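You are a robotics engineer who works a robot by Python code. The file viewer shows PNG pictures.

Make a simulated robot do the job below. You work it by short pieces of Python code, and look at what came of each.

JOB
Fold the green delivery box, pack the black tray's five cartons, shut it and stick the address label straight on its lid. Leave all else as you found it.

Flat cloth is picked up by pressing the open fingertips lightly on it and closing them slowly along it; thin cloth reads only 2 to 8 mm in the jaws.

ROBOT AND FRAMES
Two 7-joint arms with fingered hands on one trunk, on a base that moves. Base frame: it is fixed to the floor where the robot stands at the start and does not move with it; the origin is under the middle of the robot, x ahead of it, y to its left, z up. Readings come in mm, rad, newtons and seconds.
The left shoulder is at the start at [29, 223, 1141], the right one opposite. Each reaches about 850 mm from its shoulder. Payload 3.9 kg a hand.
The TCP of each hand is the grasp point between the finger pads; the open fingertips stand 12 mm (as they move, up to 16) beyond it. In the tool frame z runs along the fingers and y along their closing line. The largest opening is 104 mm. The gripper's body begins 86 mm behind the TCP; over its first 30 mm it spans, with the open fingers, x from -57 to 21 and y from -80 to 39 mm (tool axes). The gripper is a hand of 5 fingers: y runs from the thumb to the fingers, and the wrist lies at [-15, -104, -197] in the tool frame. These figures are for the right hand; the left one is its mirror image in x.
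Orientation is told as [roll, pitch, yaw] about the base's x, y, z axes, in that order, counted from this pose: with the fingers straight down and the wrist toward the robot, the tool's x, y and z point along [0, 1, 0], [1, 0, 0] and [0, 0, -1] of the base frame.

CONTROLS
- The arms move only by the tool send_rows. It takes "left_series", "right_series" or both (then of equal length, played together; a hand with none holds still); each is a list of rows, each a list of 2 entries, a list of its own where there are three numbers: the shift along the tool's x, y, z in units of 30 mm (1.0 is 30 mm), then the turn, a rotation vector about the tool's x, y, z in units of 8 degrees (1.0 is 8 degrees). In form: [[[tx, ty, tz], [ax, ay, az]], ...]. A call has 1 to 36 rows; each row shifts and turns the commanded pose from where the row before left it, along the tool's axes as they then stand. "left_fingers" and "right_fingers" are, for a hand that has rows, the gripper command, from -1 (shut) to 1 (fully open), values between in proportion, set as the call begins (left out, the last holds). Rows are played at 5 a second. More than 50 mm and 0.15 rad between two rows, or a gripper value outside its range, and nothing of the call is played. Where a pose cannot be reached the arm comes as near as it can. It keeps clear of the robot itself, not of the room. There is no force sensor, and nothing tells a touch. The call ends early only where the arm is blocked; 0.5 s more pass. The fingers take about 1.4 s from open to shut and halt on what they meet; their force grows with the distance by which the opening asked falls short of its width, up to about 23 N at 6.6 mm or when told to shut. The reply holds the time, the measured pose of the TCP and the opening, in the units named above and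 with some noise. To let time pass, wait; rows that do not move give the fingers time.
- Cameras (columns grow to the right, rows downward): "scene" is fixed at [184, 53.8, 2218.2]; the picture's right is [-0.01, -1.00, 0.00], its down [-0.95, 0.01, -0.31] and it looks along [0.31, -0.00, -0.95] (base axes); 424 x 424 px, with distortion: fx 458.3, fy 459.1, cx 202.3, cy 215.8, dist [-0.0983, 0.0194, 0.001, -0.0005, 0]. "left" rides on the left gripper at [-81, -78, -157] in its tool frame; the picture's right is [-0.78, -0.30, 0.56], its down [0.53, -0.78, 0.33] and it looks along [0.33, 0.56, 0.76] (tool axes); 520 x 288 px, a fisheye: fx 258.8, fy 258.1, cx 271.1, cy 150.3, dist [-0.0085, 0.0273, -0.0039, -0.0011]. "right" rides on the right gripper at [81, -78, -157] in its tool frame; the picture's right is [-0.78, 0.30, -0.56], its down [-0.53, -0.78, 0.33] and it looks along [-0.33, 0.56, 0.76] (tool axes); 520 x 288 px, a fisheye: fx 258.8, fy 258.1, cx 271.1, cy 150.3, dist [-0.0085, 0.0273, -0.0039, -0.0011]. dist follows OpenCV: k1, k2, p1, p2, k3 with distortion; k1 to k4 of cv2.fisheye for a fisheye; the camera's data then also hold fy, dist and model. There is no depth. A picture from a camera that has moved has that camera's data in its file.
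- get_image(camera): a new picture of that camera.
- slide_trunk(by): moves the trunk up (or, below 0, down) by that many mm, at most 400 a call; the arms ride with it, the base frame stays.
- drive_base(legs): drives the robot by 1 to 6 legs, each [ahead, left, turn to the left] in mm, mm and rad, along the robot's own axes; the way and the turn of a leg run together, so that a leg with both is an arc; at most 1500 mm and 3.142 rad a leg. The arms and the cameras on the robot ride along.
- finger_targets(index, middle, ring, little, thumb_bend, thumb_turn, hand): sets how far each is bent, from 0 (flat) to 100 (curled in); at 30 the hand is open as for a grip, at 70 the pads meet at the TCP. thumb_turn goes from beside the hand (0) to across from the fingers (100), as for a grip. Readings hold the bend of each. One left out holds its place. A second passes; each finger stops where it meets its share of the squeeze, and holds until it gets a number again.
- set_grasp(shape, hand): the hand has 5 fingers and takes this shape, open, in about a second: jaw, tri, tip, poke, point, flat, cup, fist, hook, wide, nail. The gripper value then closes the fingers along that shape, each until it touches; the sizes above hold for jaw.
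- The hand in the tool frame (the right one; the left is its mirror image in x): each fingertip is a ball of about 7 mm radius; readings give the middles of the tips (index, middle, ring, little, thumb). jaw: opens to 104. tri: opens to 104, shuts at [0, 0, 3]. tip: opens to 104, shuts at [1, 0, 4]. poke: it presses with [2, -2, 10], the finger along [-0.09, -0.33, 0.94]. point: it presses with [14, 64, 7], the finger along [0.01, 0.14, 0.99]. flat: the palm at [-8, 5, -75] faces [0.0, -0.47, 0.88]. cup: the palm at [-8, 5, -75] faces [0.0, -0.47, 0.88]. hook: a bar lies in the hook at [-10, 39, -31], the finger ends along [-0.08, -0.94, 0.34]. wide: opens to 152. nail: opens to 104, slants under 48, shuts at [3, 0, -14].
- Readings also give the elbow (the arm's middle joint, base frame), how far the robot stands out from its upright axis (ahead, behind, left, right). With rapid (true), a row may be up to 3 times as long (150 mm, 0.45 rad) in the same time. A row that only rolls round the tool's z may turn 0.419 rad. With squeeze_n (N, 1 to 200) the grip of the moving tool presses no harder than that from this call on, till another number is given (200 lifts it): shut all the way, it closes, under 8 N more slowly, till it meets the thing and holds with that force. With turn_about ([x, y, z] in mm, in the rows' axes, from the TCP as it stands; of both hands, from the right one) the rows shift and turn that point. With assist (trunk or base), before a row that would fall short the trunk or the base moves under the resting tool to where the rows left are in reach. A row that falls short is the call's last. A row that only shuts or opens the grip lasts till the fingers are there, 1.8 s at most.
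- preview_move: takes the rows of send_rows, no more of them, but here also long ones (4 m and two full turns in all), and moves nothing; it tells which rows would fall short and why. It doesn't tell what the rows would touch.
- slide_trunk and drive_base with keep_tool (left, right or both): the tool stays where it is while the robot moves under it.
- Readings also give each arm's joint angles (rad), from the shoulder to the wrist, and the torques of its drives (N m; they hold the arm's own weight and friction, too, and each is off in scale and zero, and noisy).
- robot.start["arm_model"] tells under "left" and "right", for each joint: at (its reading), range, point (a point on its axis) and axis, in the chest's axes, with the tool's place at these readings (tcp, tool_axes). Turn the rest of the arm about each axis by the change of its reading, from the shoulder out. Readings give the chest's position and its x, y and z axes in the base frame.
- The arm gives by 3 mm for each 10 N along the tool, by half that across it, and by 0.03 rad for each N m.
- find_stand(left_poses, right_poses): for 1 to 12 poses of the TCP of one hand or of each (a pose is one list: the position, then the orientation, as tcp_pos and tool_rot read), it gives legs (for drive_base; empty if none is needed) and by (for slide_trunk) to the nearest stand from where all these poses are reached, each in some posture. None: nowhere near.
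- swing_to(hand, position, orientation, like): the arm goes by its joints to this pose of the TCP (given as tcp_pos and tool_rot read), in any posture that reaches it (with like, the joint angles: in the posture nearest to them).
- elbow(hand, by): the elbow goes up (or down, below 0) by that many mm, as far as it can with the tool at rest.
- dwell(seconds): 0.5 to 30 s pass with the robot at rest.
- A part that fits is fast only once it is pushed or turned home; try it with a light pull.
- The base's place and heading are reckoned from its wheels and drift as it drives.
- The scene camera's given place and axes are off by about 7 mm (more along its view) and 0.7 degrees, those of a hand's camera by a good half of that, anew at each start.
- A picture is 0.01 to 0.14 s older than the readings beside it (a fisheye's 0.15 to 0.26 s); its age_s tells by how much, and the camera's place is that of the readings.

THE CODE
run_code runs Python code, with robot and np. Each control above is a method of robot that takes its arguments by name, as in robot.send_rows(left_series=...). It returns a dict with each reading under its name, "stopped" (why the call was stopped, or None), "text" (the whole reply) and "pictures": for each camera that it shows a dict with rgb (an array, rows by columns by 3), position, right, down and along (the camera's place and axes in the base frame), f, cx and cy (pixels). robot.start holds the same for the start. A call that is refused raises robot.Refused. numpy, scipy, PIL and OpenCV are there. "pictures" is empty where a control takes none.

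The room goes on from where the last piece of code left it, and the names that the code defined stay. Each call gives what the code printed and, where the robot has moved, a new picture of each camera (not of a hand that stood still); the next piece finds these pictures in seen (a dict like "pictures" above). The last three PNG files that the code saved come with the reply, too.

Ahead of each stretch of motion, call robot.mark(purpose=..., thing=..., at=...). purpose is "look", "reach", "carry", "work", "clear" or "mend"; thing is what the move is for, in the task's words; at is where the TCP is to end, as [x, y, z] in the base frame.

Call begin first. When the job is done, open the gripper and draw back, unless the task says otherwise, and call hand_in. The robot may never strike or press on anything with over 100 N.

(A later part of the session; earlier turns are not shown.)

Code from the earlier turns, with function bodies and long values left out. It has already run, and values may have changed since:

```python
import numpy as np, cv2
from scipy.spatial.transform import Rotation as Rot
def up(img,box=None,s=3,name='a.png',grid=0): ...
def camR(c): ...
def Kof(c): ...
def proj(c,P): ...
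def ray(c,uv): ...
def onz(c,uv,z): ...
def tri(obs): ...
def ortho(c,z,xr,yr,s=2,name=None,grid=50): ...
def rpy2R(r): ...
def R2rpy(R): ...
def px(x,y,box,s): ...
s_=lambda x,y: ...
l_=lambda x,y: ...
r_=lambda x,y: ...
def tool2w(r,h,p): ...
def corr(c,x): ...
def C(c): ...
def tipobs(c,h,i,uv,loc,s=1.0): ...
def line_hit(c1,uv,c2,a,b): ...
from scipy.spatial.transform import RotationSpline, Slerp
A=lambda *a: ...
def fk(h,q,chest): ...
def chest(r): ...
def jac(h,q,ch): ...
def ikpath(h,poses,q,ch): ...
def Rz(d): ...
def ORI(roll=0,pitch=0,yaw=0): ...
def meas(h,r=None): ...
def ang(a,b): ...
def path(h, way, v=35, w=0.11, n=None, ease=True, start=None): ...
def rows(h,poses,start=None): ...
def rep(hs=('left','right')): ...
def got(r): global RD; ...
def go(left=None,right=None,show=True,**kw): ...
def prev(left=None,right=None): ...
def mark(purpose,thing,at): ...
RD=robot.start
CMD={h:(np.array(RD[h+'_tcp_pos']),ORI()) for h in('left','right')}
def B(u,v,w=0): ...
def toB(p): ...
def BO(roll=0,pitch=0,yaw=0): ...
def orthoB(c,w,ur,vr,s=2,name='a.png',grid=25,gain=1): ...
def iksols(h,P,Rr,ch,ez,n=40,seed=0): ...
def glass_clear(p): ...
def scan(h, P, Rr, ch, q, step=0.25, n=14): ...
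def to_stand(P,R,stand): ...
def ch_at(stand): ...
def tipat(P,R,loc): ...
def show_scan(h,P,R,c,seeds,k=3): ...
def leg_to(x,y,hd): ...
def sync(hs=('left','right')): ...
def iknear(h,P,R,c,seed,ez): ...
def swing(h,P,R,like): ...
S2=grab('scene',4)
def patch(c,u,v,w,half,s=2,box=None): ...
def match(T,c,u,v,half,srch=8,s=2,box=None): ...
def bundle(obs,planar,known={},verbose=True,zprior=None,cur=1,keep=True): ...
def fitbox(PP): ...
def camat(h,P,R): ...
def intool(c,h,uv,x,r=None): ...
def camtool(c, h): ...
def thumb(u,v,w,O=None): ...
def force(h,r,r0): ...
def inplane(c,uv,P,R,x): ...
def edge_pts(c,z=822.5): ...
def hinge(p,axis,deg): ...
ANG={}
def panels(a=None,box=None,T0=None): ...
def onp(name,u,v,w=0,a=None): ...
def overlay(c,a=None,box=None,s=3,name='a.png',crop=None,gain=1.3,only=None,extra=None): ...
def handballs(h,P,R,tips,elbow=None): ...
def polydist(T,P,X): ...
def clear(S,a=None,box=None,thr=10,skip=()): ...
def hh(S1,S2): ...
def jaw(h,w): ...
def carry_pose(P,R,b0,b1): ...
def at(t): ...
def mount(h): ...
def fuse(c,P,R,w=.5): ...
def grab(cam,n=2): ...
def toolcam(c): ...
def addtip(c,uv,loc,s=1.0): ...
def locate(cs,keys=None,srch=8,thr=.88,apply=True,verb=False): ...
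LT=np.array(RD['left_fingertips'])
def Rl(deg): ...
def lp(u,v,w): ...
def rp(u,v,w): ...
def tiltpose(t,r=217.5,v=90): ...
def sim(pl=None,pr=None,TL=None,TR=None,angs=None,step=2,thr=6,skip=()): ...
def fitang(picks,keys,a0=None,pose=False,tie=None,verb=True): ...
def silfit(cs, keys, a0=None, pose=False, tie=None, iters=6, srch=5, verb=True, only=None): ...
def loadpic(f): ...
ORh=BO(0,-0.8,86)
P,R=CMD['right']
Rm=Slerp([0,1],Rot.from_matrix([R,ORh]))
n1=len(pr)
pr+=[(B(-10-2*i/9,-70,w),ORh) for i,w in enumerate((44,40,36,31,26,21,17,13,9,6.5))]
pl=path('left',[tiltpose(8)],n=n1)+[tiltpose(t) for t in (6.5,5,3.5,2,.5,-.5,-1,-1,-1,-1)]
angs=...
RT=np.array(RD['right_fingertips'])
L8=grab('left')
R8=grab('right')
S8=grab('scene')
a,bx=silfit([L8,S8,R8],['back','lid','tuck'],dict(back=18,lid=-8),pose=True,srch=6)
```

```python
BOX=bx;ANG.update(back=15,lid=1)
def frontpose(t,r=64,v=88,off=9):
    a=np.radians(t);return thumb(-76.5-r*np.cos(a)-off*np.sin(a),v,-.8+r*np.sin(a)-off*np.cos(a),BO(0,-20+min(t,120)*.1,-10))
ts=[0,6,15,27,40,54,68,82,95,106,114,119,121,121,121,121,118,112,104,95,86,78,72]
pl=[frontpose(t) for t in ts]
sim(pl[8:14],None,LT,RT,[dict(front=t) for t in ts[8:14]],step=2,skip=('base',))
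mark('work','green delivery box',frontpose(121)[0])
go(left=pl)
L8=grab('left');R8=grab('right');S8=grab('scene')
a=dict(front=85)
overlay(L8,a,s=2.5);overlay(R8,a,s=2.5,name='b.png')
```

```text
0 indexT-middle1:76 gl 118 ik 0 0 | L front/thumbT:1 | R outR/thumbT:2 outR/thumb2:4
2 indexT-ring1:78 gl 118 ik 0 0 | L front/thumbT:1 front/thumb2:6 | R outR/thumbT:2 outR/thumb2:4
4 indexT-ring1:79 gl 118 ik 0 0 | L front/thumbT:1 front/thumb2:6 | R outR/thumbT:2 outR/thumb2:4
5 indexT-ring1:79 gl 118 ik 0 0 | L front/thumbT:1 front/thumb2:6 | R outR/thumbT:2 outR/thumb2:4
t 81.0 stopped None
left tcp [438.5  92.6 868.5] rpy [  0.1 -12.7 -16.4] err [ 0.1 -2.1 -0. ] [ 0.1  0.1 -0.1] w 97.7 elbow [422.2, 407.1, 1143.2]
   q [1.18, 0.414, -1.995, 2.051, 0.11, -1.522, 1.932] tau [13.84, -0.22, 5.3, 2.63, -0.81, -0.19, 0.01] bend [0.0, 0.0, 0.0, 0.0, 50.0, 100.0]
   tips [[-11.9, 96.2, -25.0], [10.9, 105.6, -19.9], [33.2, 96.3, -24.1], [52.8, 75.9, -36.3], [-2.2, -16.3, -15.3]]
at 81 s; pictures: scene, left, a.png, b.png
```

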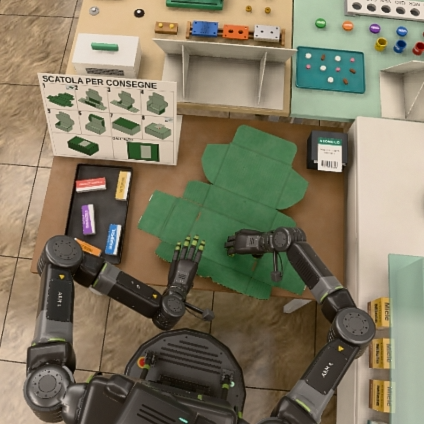

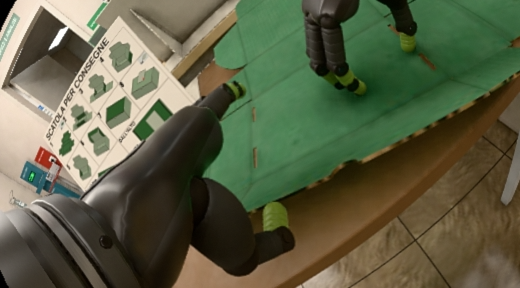

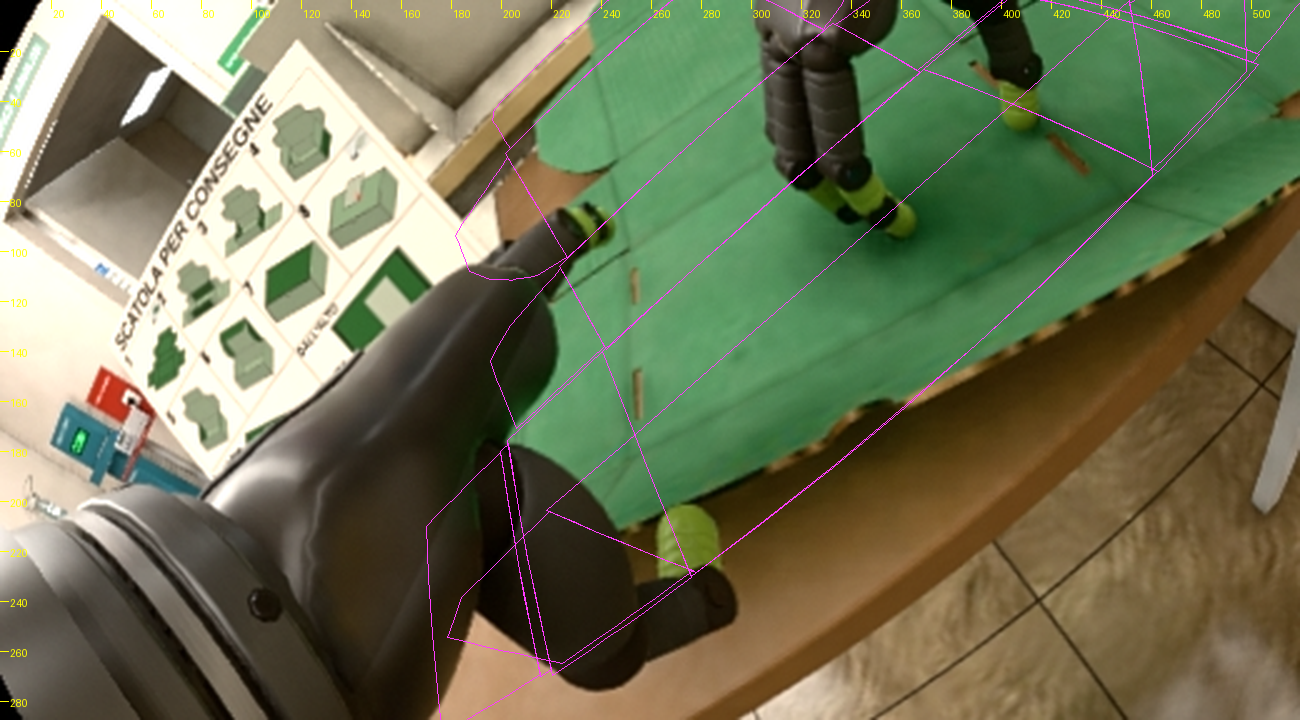

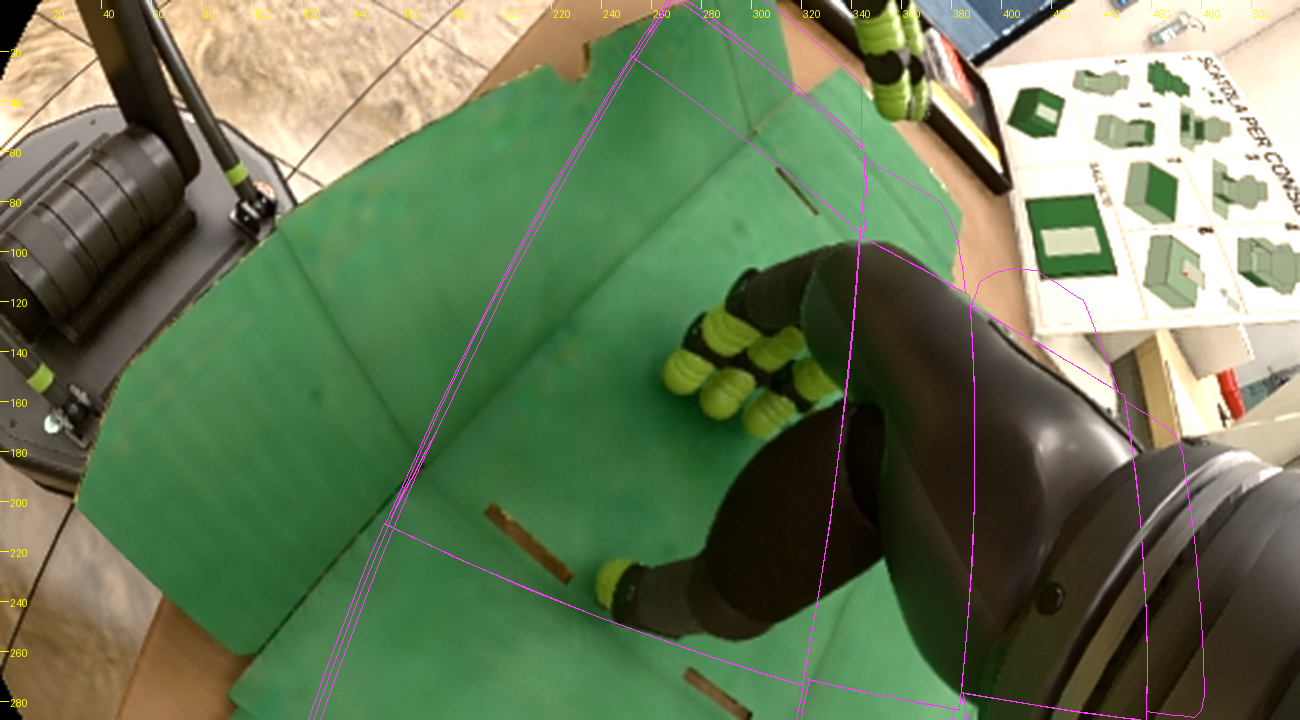

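```python
BOX=dict(c=A(543,-20,822.3),yaw=-24.)
a,bx=fitang([(R8,A(196,203),'base',-56,-111.7),(R8,A(227,231),'base',-24,-111.7),(R8,A(275,268),'base',24,-111.7),(R8,A(311,67),'base',-56,111.7),(R8,A(326.5,84.5),'base',-24,111.7),(L8,A(254.5,167),'base',-56,111.7),(L8,A(253.5,107),'base',56,111.7),(R8,A(110,90),'front',-154,-114.5),(R8,A(30,200),'earFR',-138,-187)],['front'],dict(front=35),pose=True)
BOX=bx
a,bx=silfit([L8,S8,R8],['front','back','lid'],a,pose=True,srch=5);BOX=bx;ANG.update(a)
overlay(S8,crop=(120,110,360,320),s=5,name='c.png');overlay(L8,s=2.5)
d=np.abs(S8['rgb']-S2['rgb']).mean(2);up(np.dstack([d*5]*3),(290,115,360,185),8,'b.png')
print(toB(tool2w(RD,'left',RD['left_fingertips'])).round(1).tolist(),toB(tool2w(RD,'right',RD['right_fingertips'])).round(1).tolist())
```

```text
{'front': 32.0} [3.2 7.1 0.7] res [ 0.1  0.4  2.3  1.  -0.3 -0.3 -0.9 -0.   0.3  1.  -0.6  0.1 -1.5  0.3
  0.2 -1.1 -1.9  0. ]
{'front': (33.0, 0.2), 'back': (15.4, 0.7), 'lid': (-0.5, 1.1)} [549.  -15.8 822.3] -23.7 n [90, 301, 111] med 0.4
[[-55.6, 54.2, 91.7], [-48.3, 78.1, 88.8], [-61.0, 98.9, 90.9], [-85.9, 115.5, 98.4], [-163.6, 50.2, 57.6]] [[-37.0, -34.6, 8.5], [-20.3, -30.2, 8.7], [-5.1, -25.3, 12.4], [9.0, -20.7, 24.5], [-15.5, -106.1, 9.2]]
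at 81 s; pictures: c.png, a.png, b.png
```

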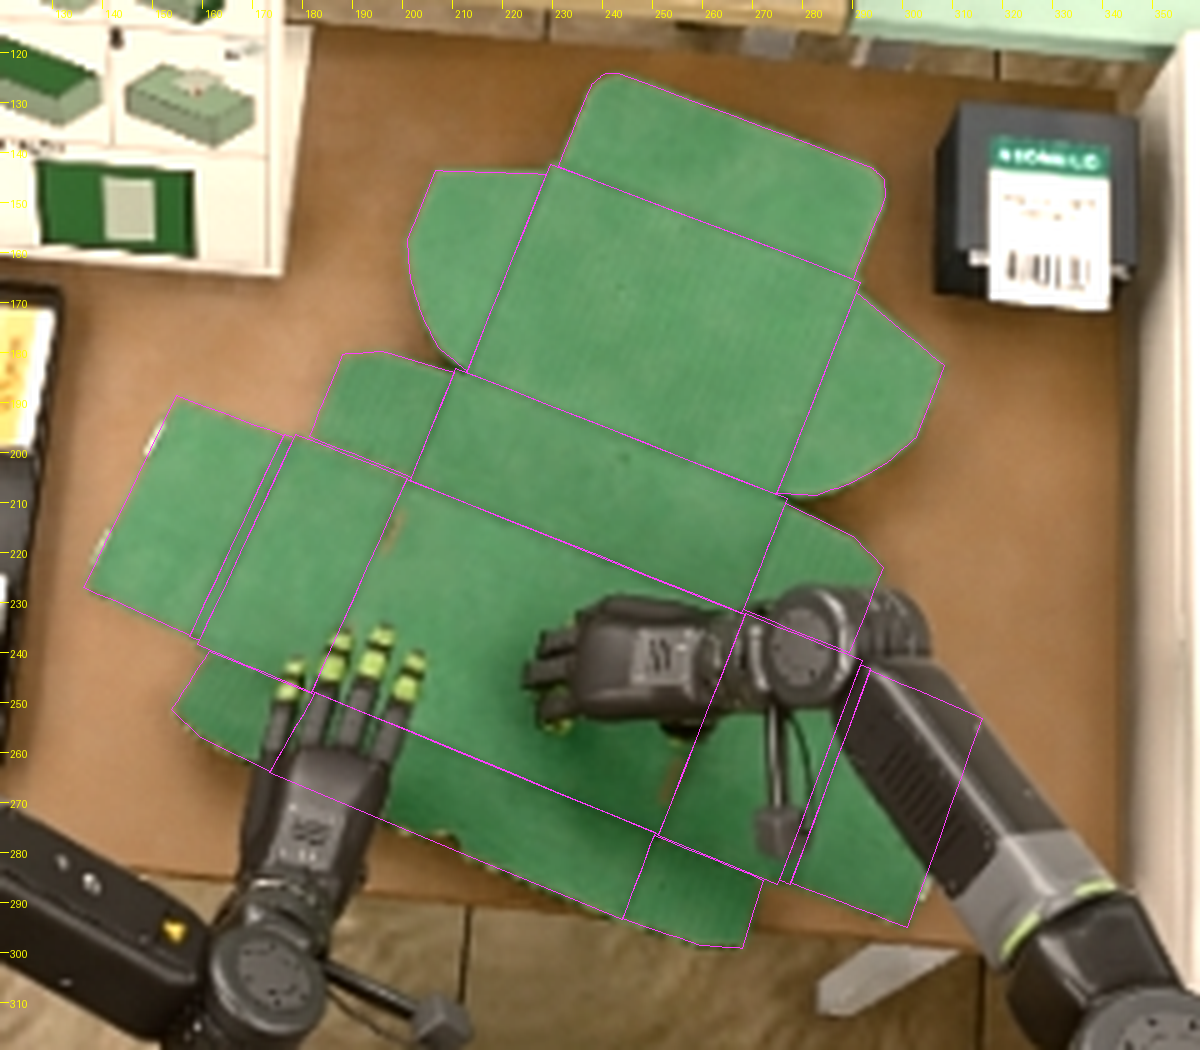

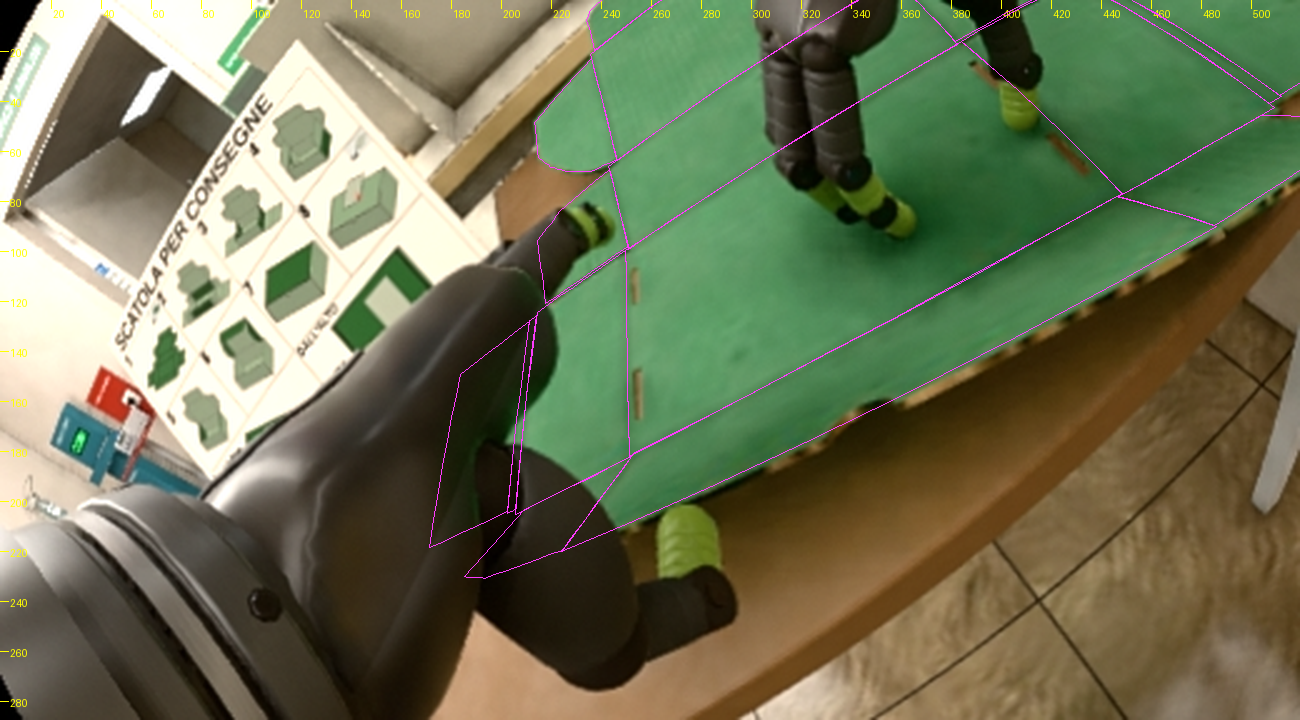

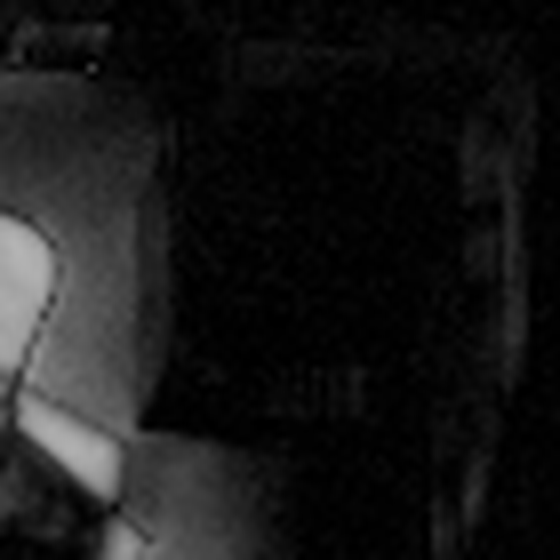

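```python
ORh=BO(0,-0.7,87);P,R=CMD['right']
WT=A((5.6,82.5,-13.7),(-11,83,-13.8),(-27.7,83.3,-16.4),(-46.4,77.7,-38.1),(0,-83.5,-15.3))
pr=path('right',[(P+A(0,0,7),R),(B(5,-35,14),BO(0,-.7,94)),(B(16,-2,6),ORh)],n=8)+[(B(16,-2,w),ORh) for w in (1,-4,-8,-12,-15,-17)]
pl=path('left',[thumb(-178,75,40,BO(0,-16,-4)),thumb(-168,98,15,BO(0,-18,-10))],n=len(pr)-3)+[thumb(-156,98,13,BO(0,-18,-10)),thumb(-146,98,13,BO(0,-18,-10)),frontpose(21,v=98)]
ts=[21,45,90,124]
sim([frontpose(t,v=98) for t in ts],[pr[-3]],LT,WT,[dict(front=max(t,33)) for t in ts],step=1,skip=('base',))
mark('mend','green delivery box',pr[-1][0])
go(left=pl,right=pr,right_fingers=1.0)
print(force('right',RD,at(39.2)),toB(tool2w(RD,'right',RD['right_fingertips'])).round(1).tolist())
L8=grab('left');R8=grab('right');S8=grab('scene')
a,bx=silfit([L8,S8,R8],['front','back'],pose=True,srch=5)
overlay(L8,a,bx,s=2.5)
```

```text
0 middleT-index1:35 gl 173 ik 0 0 | L  | R 
1 middleT-index1:37 gl 173 ik 0 0 | L front/thumbT:1 front/thumb2:4 | R 
2 indexT-middle1:31 gl 173 ik 0 0 | L front/thumbT:1 | R 
3 indexT-ring1:26 gl 173 ik 0 0 | L front/thumbT:1 front/thumb2:6 | R 
t 84.3 stopped None
left tcp [478.1 120.  827.7] rpy [  0.1 -17.8 -33.7] err [ 0.  -1.   1.1] [ 0.1  0.1 -0. ] w 97.7 elbow [411.3, 467.6, 1149.5]
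   q [1.194, 0.595, -2.135, 1.932, -0.218, -1.047, 1.902] tau [13.88, 0.77, 4.73, 2.93, -0.93, -0.33, 0.07] bend [0.0, 0.0, 0.0, 0.0, 50.0, 100.0]
   tips [[-11.9, 96.2, -25.0], [10.9, 105.6, -19.9], [33.2, 96.3, -24.1], [52.8, 75.9, -36.3], [-2.2, -16.3, -15.3]]
right tcp [566.2 -23.5 814. ] rpy [-0.2 -1.  63. ] err [3.3 0.6 8.7] [ 0.2 -0.3 -0.3] w 151.9 elbow [270.1, -225.6, 1131.3]
   q [1.148, 0.335, -1.656, 0.951, 1.986, -0.709, -1.059] tau [11.06, 1.86, 1.75, -0.2, -0.5, 0.26, 0.0] bend [14.0, 15.0, 13.0, 1.0, 0.0, 100.0]
   tips [[5.8, 81.8, -14.9], [-10.2, 84.0, -15.4], [-28.0, 83.0, -17.7], [-44.6, 76.0, -34.9], [-0.4, -85.3, -17.7]]
[  2.2   2.9 -14.8] [[17.6, 81.6, 8.1], [33.7, 82.9, 8.6], [51.4, 80.8, 11.0], [67.5, 72.6, 28.1], [14.3, -85.6, 7.9]]
{'front': (33.7, 0.2), 'back': (16.2, 0.1)} [548.6 -17.  822.3] -23.56 n [113, 279, 66] med 0.35
at 84 s; pictures: scene, right, left, a.png
```

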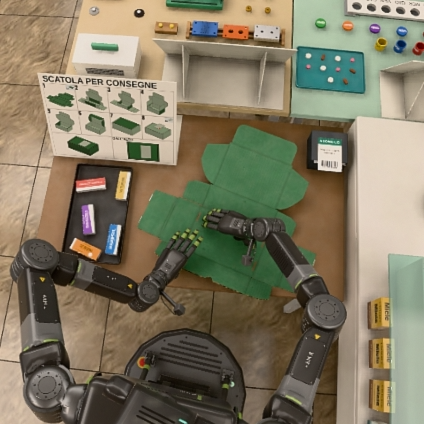

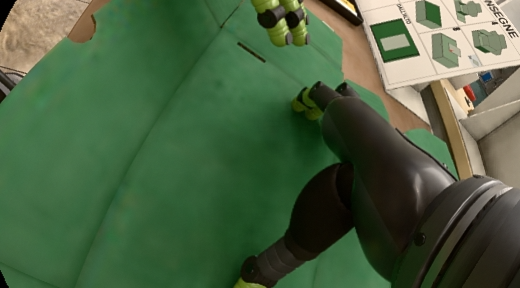

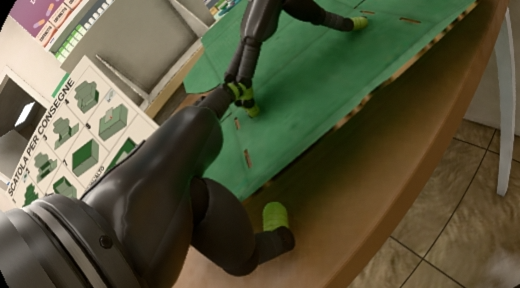

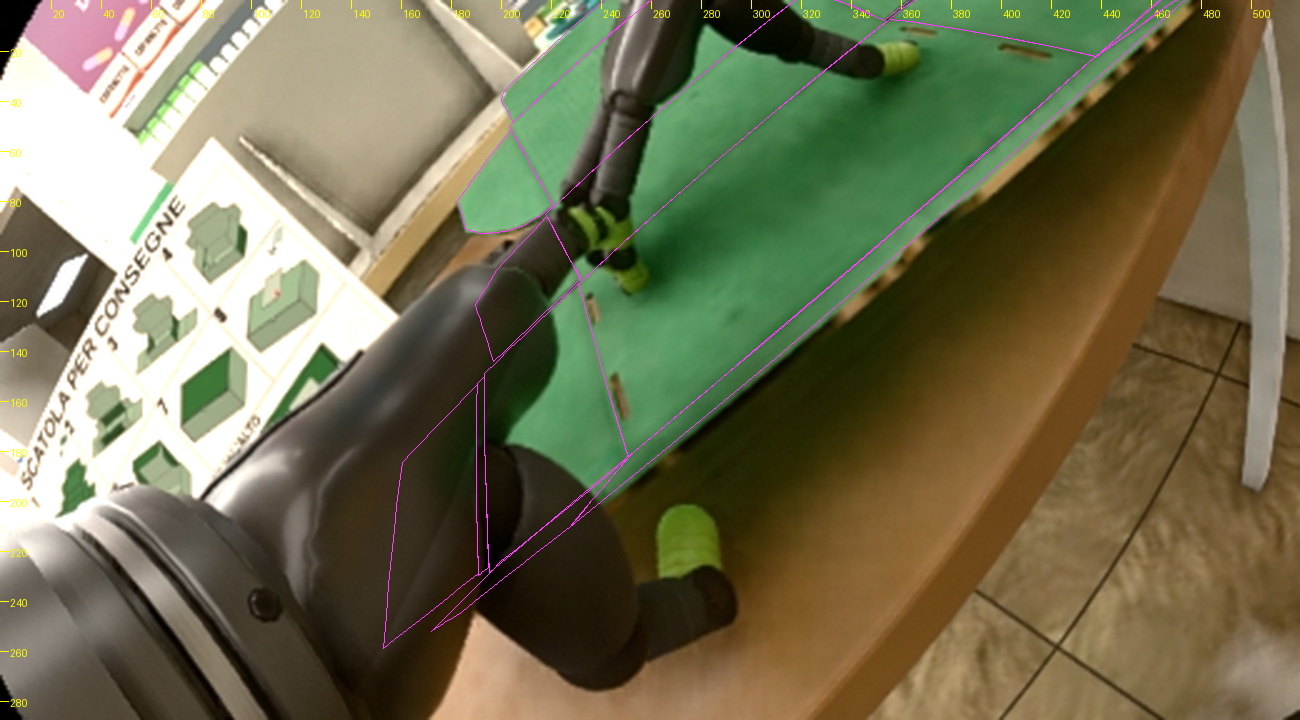

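```python
BOX=bx;ANG.update(a)
def frontpose(t,r=63,v=98,off=9):
    a=np.radians(t);return thumb(-76.5-r*np.cos(a)-off*np.sin(a),v,-.8+r*np.sin(a)-off*np.cos(a),BO(0,-20+min(t,120)*.08,-10+min(t,120)*.1))
ts=[27,36,48,62,76,90,102,112,119,123,124.5,124.5,124.5,121,114,105,96,87,79,73]
pl=[frontpose(t) for t in ts]
r=prev(left=pl)
if 'every row' in r['text']:
    mark('work','green delivery box',frontpose(124)[0])
    go(left=pl)
    L8=grab('left');R8=grab('right');S8=grab('scene')
    a,bx=silfit([L8,S8,R8],['front','back'],dict(front=88),pose=True,srch=7)
    overlay(L8,a,bx,s=2.5);overlay(R8,a,bx,s=2.5,name='b.png')
```

```text
20 rows: every row is in reach
left fingertips at the last pose, as now bent (base frame): [[584.0, 58.0, 916.0], [604.0, 74.0, 914.0], [605.0, 98.0, 915.0], [593.0, 126.0, 922.0], [493.0, 114.0, 879.0]]
t 88.7 stopped None
left tcp [509.5 107.5 870. ] rpy [ -0.2 -14.4 -26.1] err [-1.2 -0.4  1.5] [-0.3 -0.2  0.1] w 97.7 elbow [424.4, 451.9, 1176.8]
   q [1.286, 0.557, -2.032, 1.939, 0.073, -1.122, 1.813] tau [14.67, 0.95, 5.09, 2.24, -1.09, -0.28, 0.05] bend [0.0, 0.0, 0.0, 0.0, 50.0, 100.0]
   tips [[-11.9, 96.2, -25.0], [10.9, 105.6, -19.9], [33.2, 96.3, -24.1], [52.8, 75.9, -36.3], [-3.4, -16.1, -14.8]]
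{'front': (71.0, 0.3), 'back': (16.3, 0.2)} [550.6 -16.3 822.3] -24.88 n [110, 327, 57] med 0.52
at 89 s; pictures: scene, left, a.png, b.png
```

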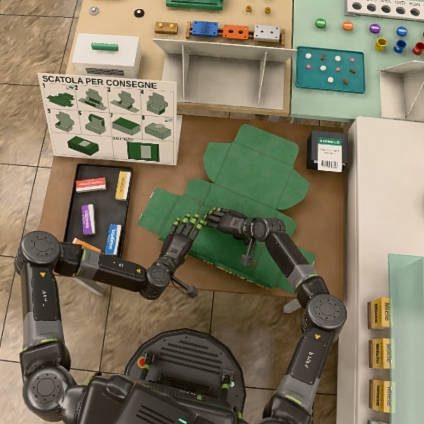

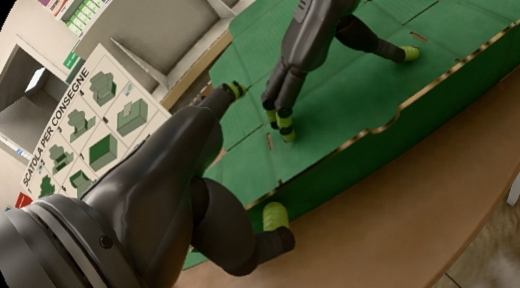

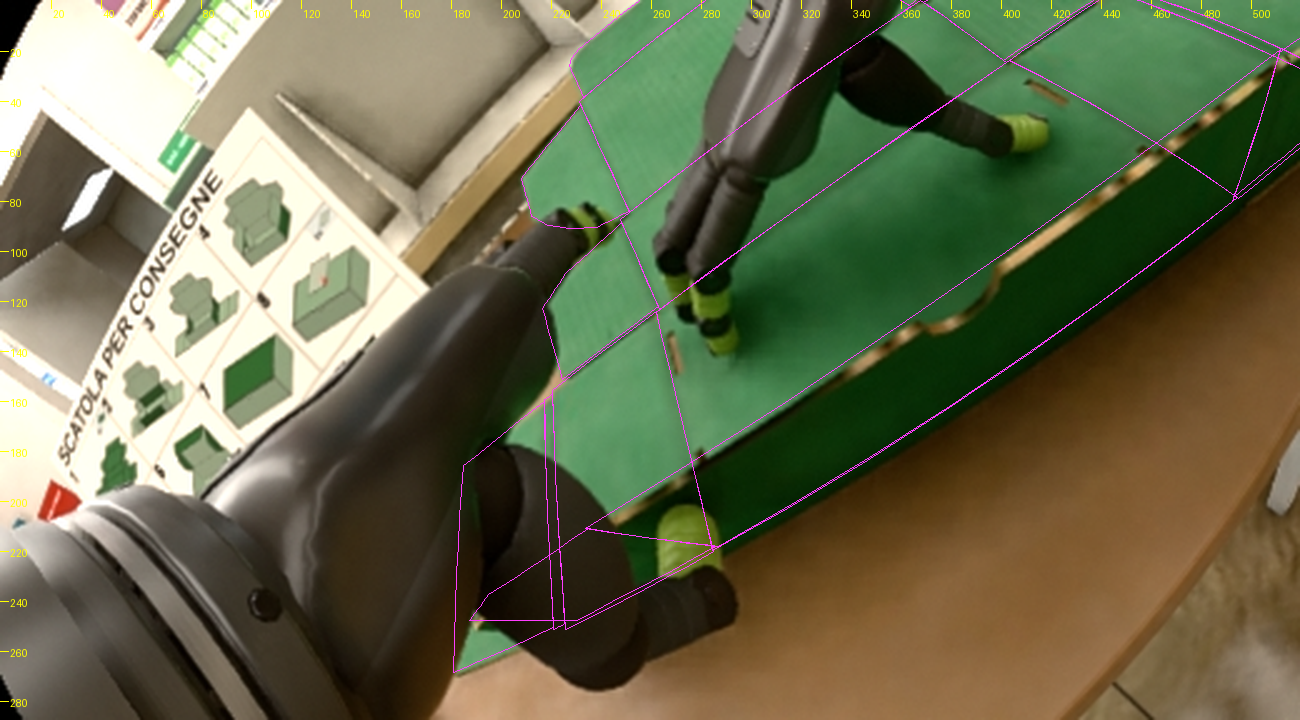

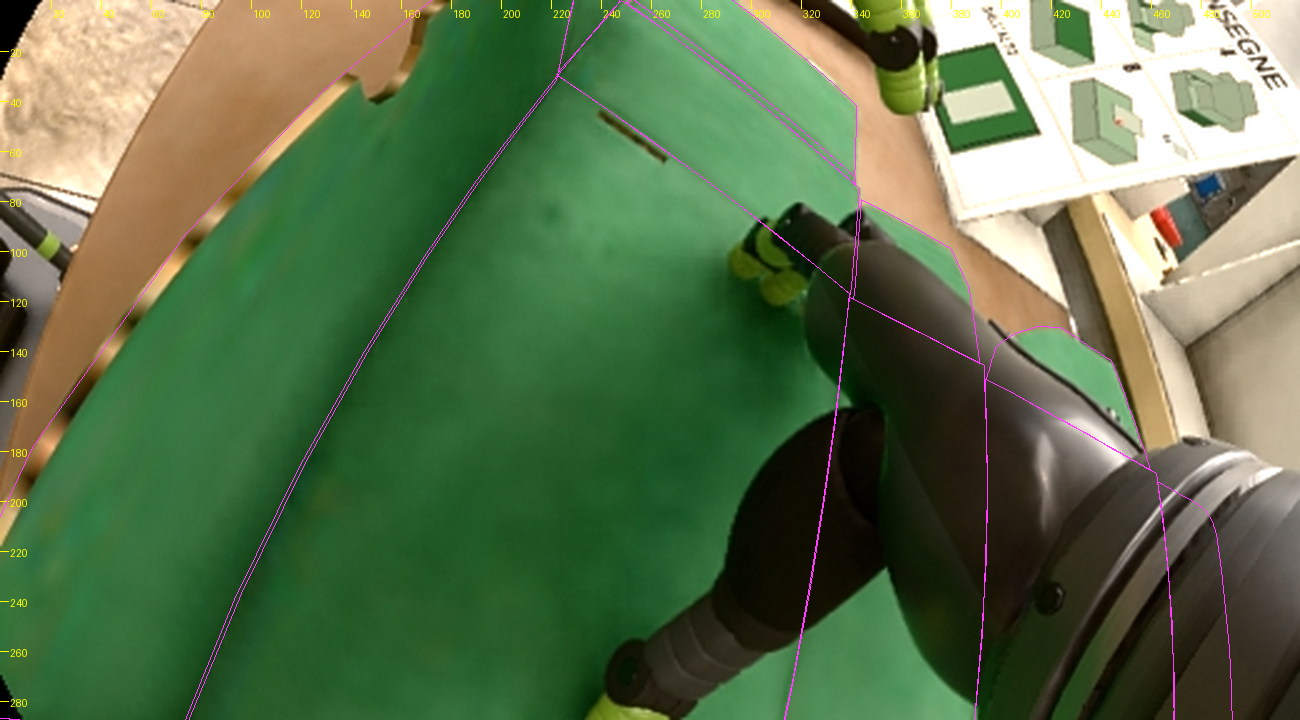

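```python
BOX=bx;ANG.update(a)
print(clear(handballs('left',*meas('left'),np.array(RD['left_fingertips'])),thr=12))
mark('clear','green delivery box',frontpose(55)[0])
go(left=[frontpose(t) for t in (64,59,55)])
L8=grab('left');R8=grab('right');S8=grab('scene')
a,bx=silfit([L8,S8,R8],['front','back'],dict(front=66),pose=True,srch=7)
print(clear(handballs('left',*meas('left'),np.array(RD['left_fingertips'])),a,thr=20))
overlay(L8,a,bx,s=2.5);overlay(R8,a,bx,s=2.5,name='b.png')
```

```text
front/thumbT:3 front/thumb2:8
t 89.6 stopped None
left tcp [501.  114.4 858.6] rpy [  0.1 -15.7 -29.4] err [ 0.3 -1.3  0.8] [-0.  -0.1  0. ] w 97.7 elbow [422.0, 462.7, 1168.3]
   q [1.265, 0.586, -2.07, 1.953, -0.023, -1.082, 1.829] tau [14.05, 1.19, 5.32, 2.48, -1.0, -0.27, 0.01] bend [0.0, 0.0, 0.0, 0.0, 50.0, 100.0]
   tips [[-11.9, 96.2, -25.0], [10.9, 105.6, -19.9], [33.2, 96.3, -24.1], [52.8, 75.9, -36.3], [-3.4, -16.1, -14.8]]
{'front': (61.8, 0.5), 'back': (16.2, 0.1)} [551.3 -16.7 822.3] -24.95 n [97, 285, 68] med 0.45
front/thumbT:8 front/thumb2:12 earFL/thumbT:16 earFL/thumb2:19
at 90 s; pictures: scene, left, a.png, b.png
```

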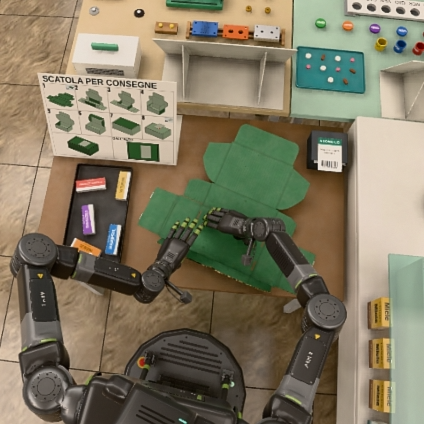

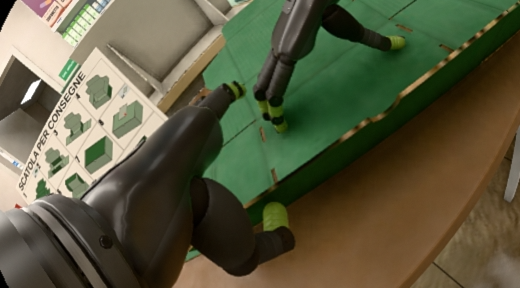

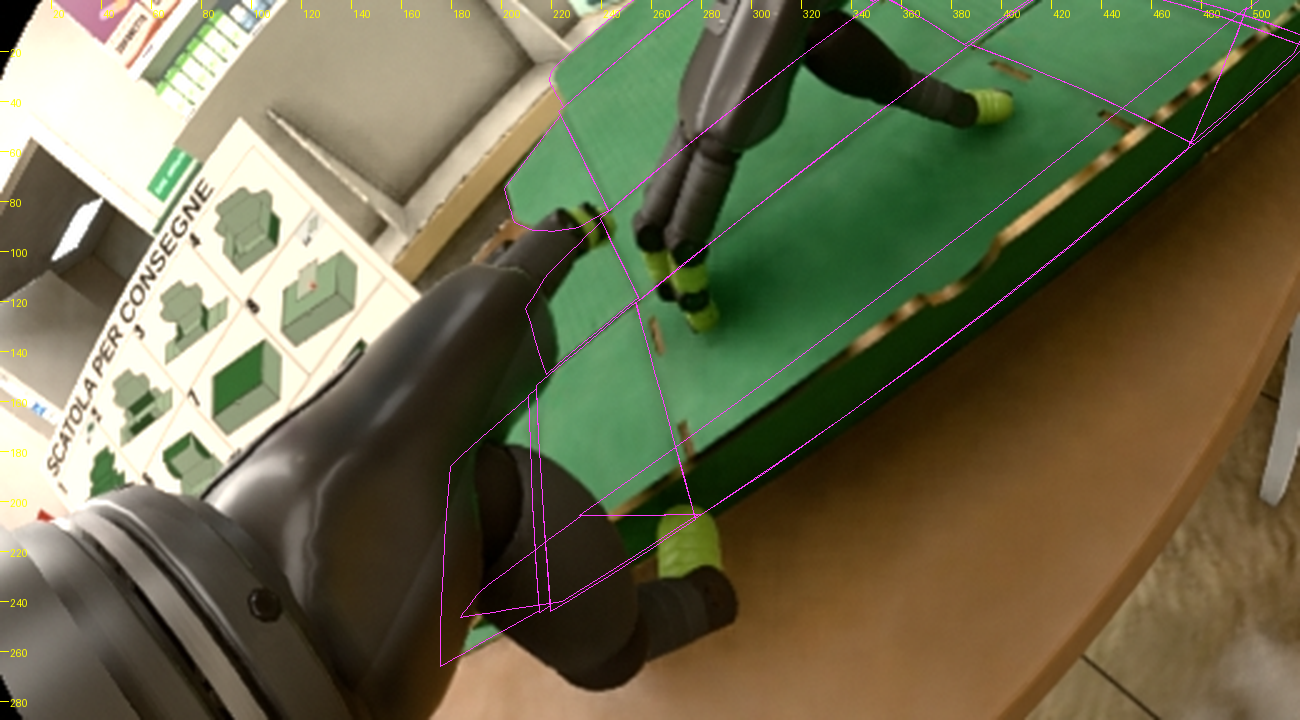

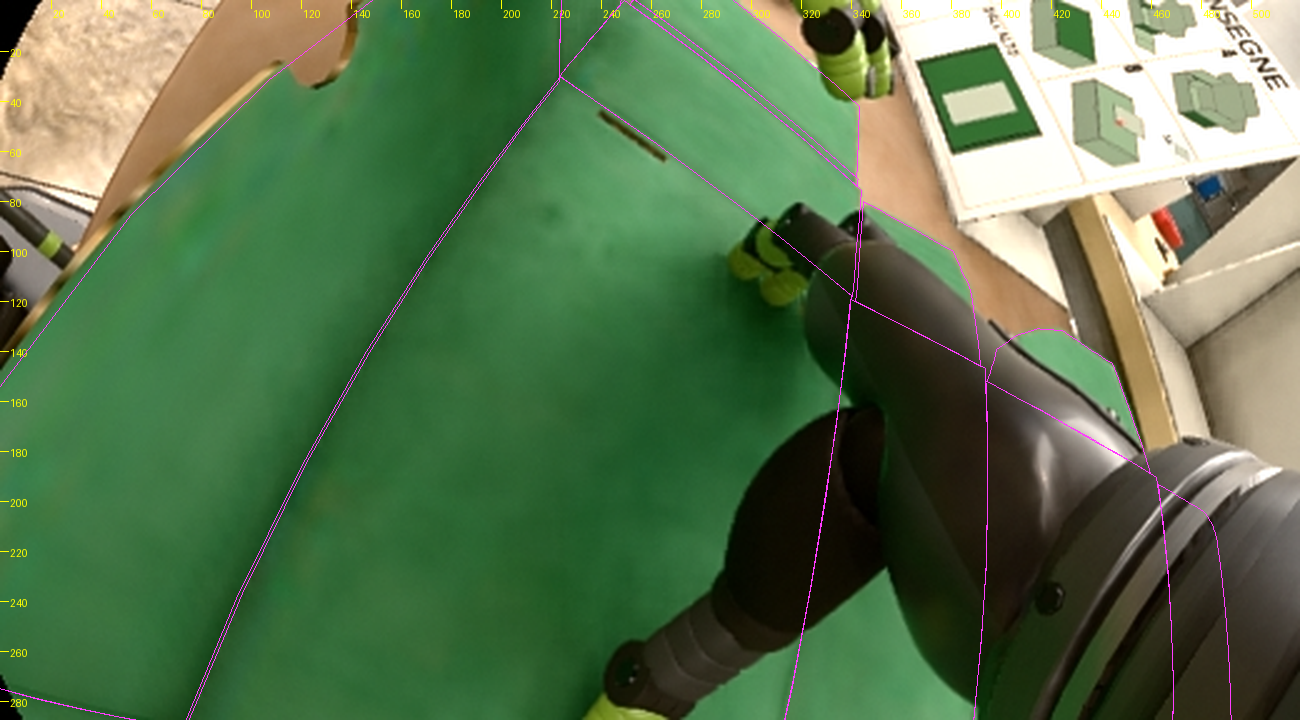

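```python
BOX=dict(c=A(550.6,-16.4,822.3),yaw=-24.9);ANG.update(front=58)
def frontpose(t,r=61,v=102,off=9):
    a=np.radians(t);return thumb(-76.5-r*np.cos(a)-off*np.sin(a),v,-.8+r*np.sin(a)-off*np.cos(a),BO(0,-17+min(t,120)*.03,-6+min(t,120)*.08))
ts=[62,74,88,102,116,128,138,145,150]
pl=[frontpose(t) for t in ts]
t2=[150,160,170,175]
sim([frontpose(t) for t in t2],None,LT,None,[dict(front=t) for t in t2],step=1,skip=('base',),thr=12)
r=prev(left=pl+[frontpose(t) for t in t2])
r=prev(left=pl);RDb=RD
if 'every row' in r['text']:
    mark('work','green delivery box',frontpose(170)[0])
    go(left=pl)
    L8=grab('left');R8=grab('right');S8=grab('scene')
    a,bx=silfit([L8,S8,R8],['back'],dict(front=146),pose=True,srch=7);print(force('left',RD,RDb))
    overlay(L8,a,bx,s=2.5);overlay(R8,a,bx,s=2.5,name='b.png')
```

```text
0 thumbT-index2:38 gl 176 ik 0 0 | L front/thumbT:1 front/thumb2:4 earFL/thumbT:7 earFL/thumb2:9 | R front/thumb1:8 front/index1:10 front/index2:12
1 thumbT-index2:31 gl 176 ik 0 0 | L front/thumbT:1 front/thumb2:3 earFL/thumbT:7 front/thumb1:9 earFL/thumb2:9 | R front/thumb1:4 front/index1:6 front/index2:6 front/thumb2:8
2 thumbT-index2:25 gl 176 ik 0 0 | L front/thumbT:1 front/thumb2:2 front/thumb1:5 earFL/thumbT:7 earFL/thumb2:8 earFL/thumb1:10 | R front/thumb1:2 front/index2:3 front/thumb2:3 front/indexT:10 earFR/thumb1:11 front/thumbT:12
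3 thumbT-index2:23 gl 176 ik 0 0 | L front/thumb2:1 front/thumbT:1 front/thumb1:3 earFL/thumbT:7 earFL/thumb2:8 earFL/thumb1:9 | R front/index2:2 front/thumb2:3 front/indexT:4 front/thumb1:6 front/thumbT:6
13 rows: every row is in reach
left fingertips at the last pose, as now bent (base frame): [[674.0, 35.0, 871.0], [693.0, 52.0, 869.0], [692.0, 76.0, 871.0], [678.0, 103.0, 877.0], [578.0, 82.0, 836.0]]
9 rows: every row is in reach
left fingertips at the last pose, as now bent (base frame): [[664.0, 40.0, 895.0], [682.0, 57.0, 893.0], [681.0, 81.0, 895.0], [667.0, 108.0, 901.0], [568.0, 87.0, 860.0]]
t 91.9 stopped None
left tcp [582.9  83.4 853.4] rpy [ -0.3 -13.3 -21.4] err [-3.2  0.1  4.5] [-0.2  0.1 -0.1] w 97.4 elbow [432.1, 416.2, 1172.4]
   q [1.293, 0.435, -1.991, 1.62, 0.213, -0.977, 1.777] tau [16.34, 0.1, 5.35, -1.25, -1.35, -0.13, 0.01] bend [0.0, 0.0, 0.0, 0.0, 50.0, 100.0]
   tips [[-11.9, 96.2, -25.0], [10.9, 105.6, -19.9], [33.2, 96.3, -24.1], [52.8, 75.9, -36.3], [-2.2, -15.1, -16.3]]
{'back': (16.4, 0.2)} [553.6 -16.7 822.3] -25.83 n [117, 333, 153] med 0.41
[13.3 -1.7 -8.6]
at 92 s; pictures: scene, left, a.png, b.png
```

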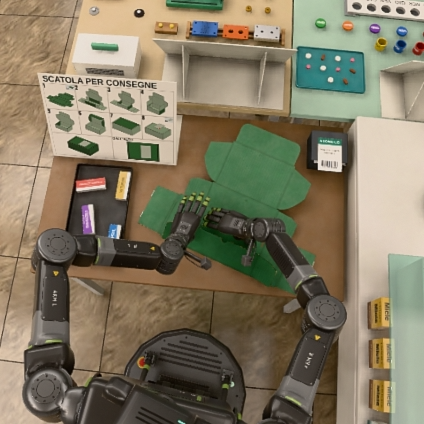

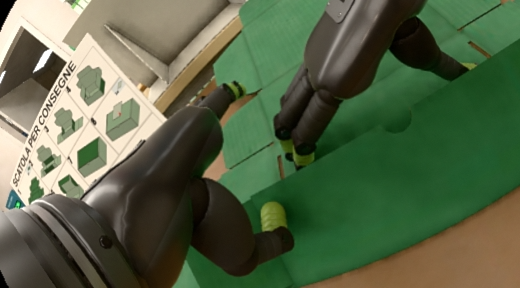

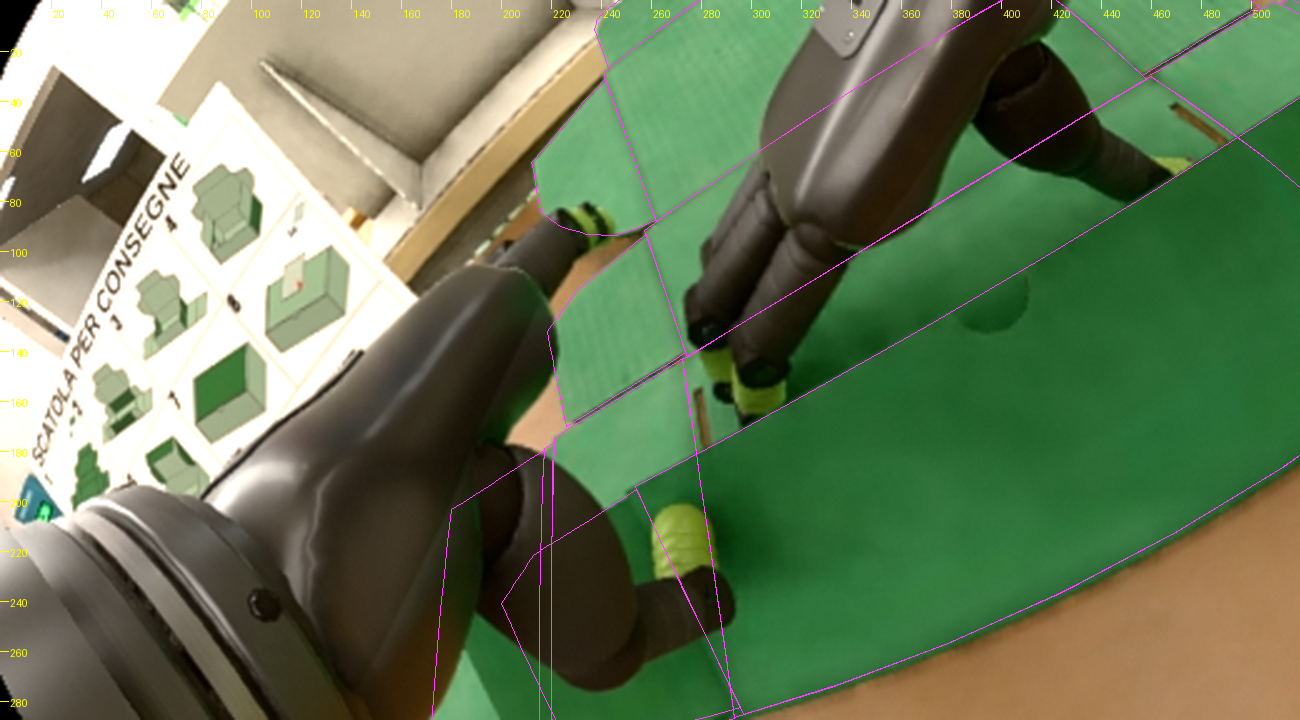

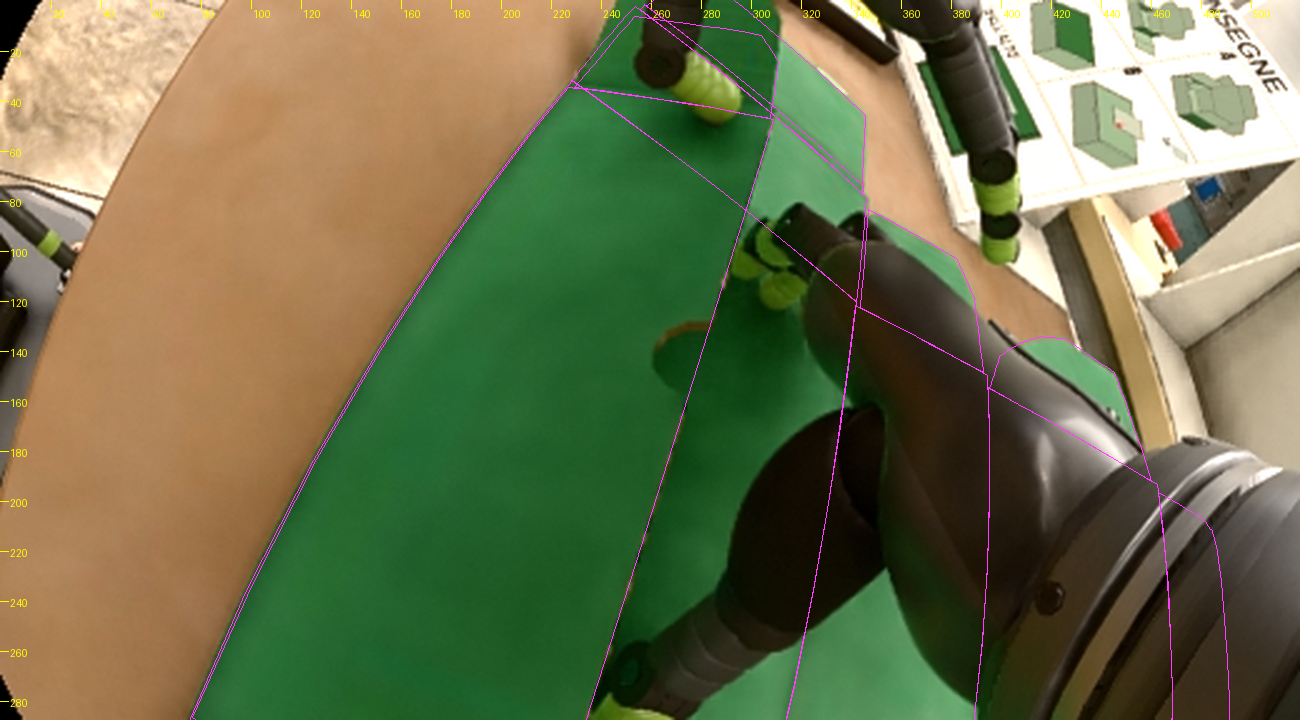

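```python
cs=grab('scene',4);cl=grab('left');cr=grab('right')
up(cs['rgb']*1.2,(60,60,400,360),3,'s.png',20)
up(cl['rgb']*1.2,(0,0,520,288),2,'l.png',20)
up(cr['rgb']*1.2,(0,0,520,288),2,'r.png',20)
rep()
print(BOX,ANG)
```

```text
t 91.9 stopped None
left tcp [582.9  83.4 853.4] rpy [ -0.3 -13.3 -21.4] err [-3.2  0.1  4.5] [-0.2  0.1 -0.1] w 97.4 elbow [432.1, 416.2, 1172.4]
   q [1.293, 0.435, -1.991, 1.62, 0.213, -0.977, 1.777] tau [16.34, 0.1, 5.35, -1.25, -1.35, -0.13, 0.01] bend [0.0, 0.0, 0.0, 0.0, 50.0, 100.0]
   tips [[-11.9, 96.2, -25.0], [10.9, 105.6, -19.9], [33.2, 96.3, -24.1], [52.8, 75.9, -36.3], [-2.2, -15.1, -16.3]]
right tcp [566.3 -23.6 814.1] rpy [-0.5 -1.5 62.6] err [3.4 0.5 8.8] [ 0.5 -0.8 -0.7] w 151.7 elbow [272.0, -225.1, 1133.1]
   q [1.148, 0.339, -1.655, 0.953, 1.986, -0.702, -1.054] tau [8.88, 0.89, 0.39, 0.7, -0.47, -1.17, -0.06] bend [14.0, 17.0, 13.0, 0.0, 0.0, 100.0]
   tips [[5.8, 81.8, -14.9], [-10.8, 82.5, -13.2], [-28.0, 83.0, -17.7], [-45.5, 77.0, -37.1], [-2.4, -84.3, -16.1]]
{'c': array([550.6, -16.4, 822.3]), 'yaw': -24.9} {'back': np.float64(16.304795675109123), 'lid': np.float64(-0.4567057149121661), 'front': 58}
at 92 s; pictures: s.png, l.png, r.png
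```

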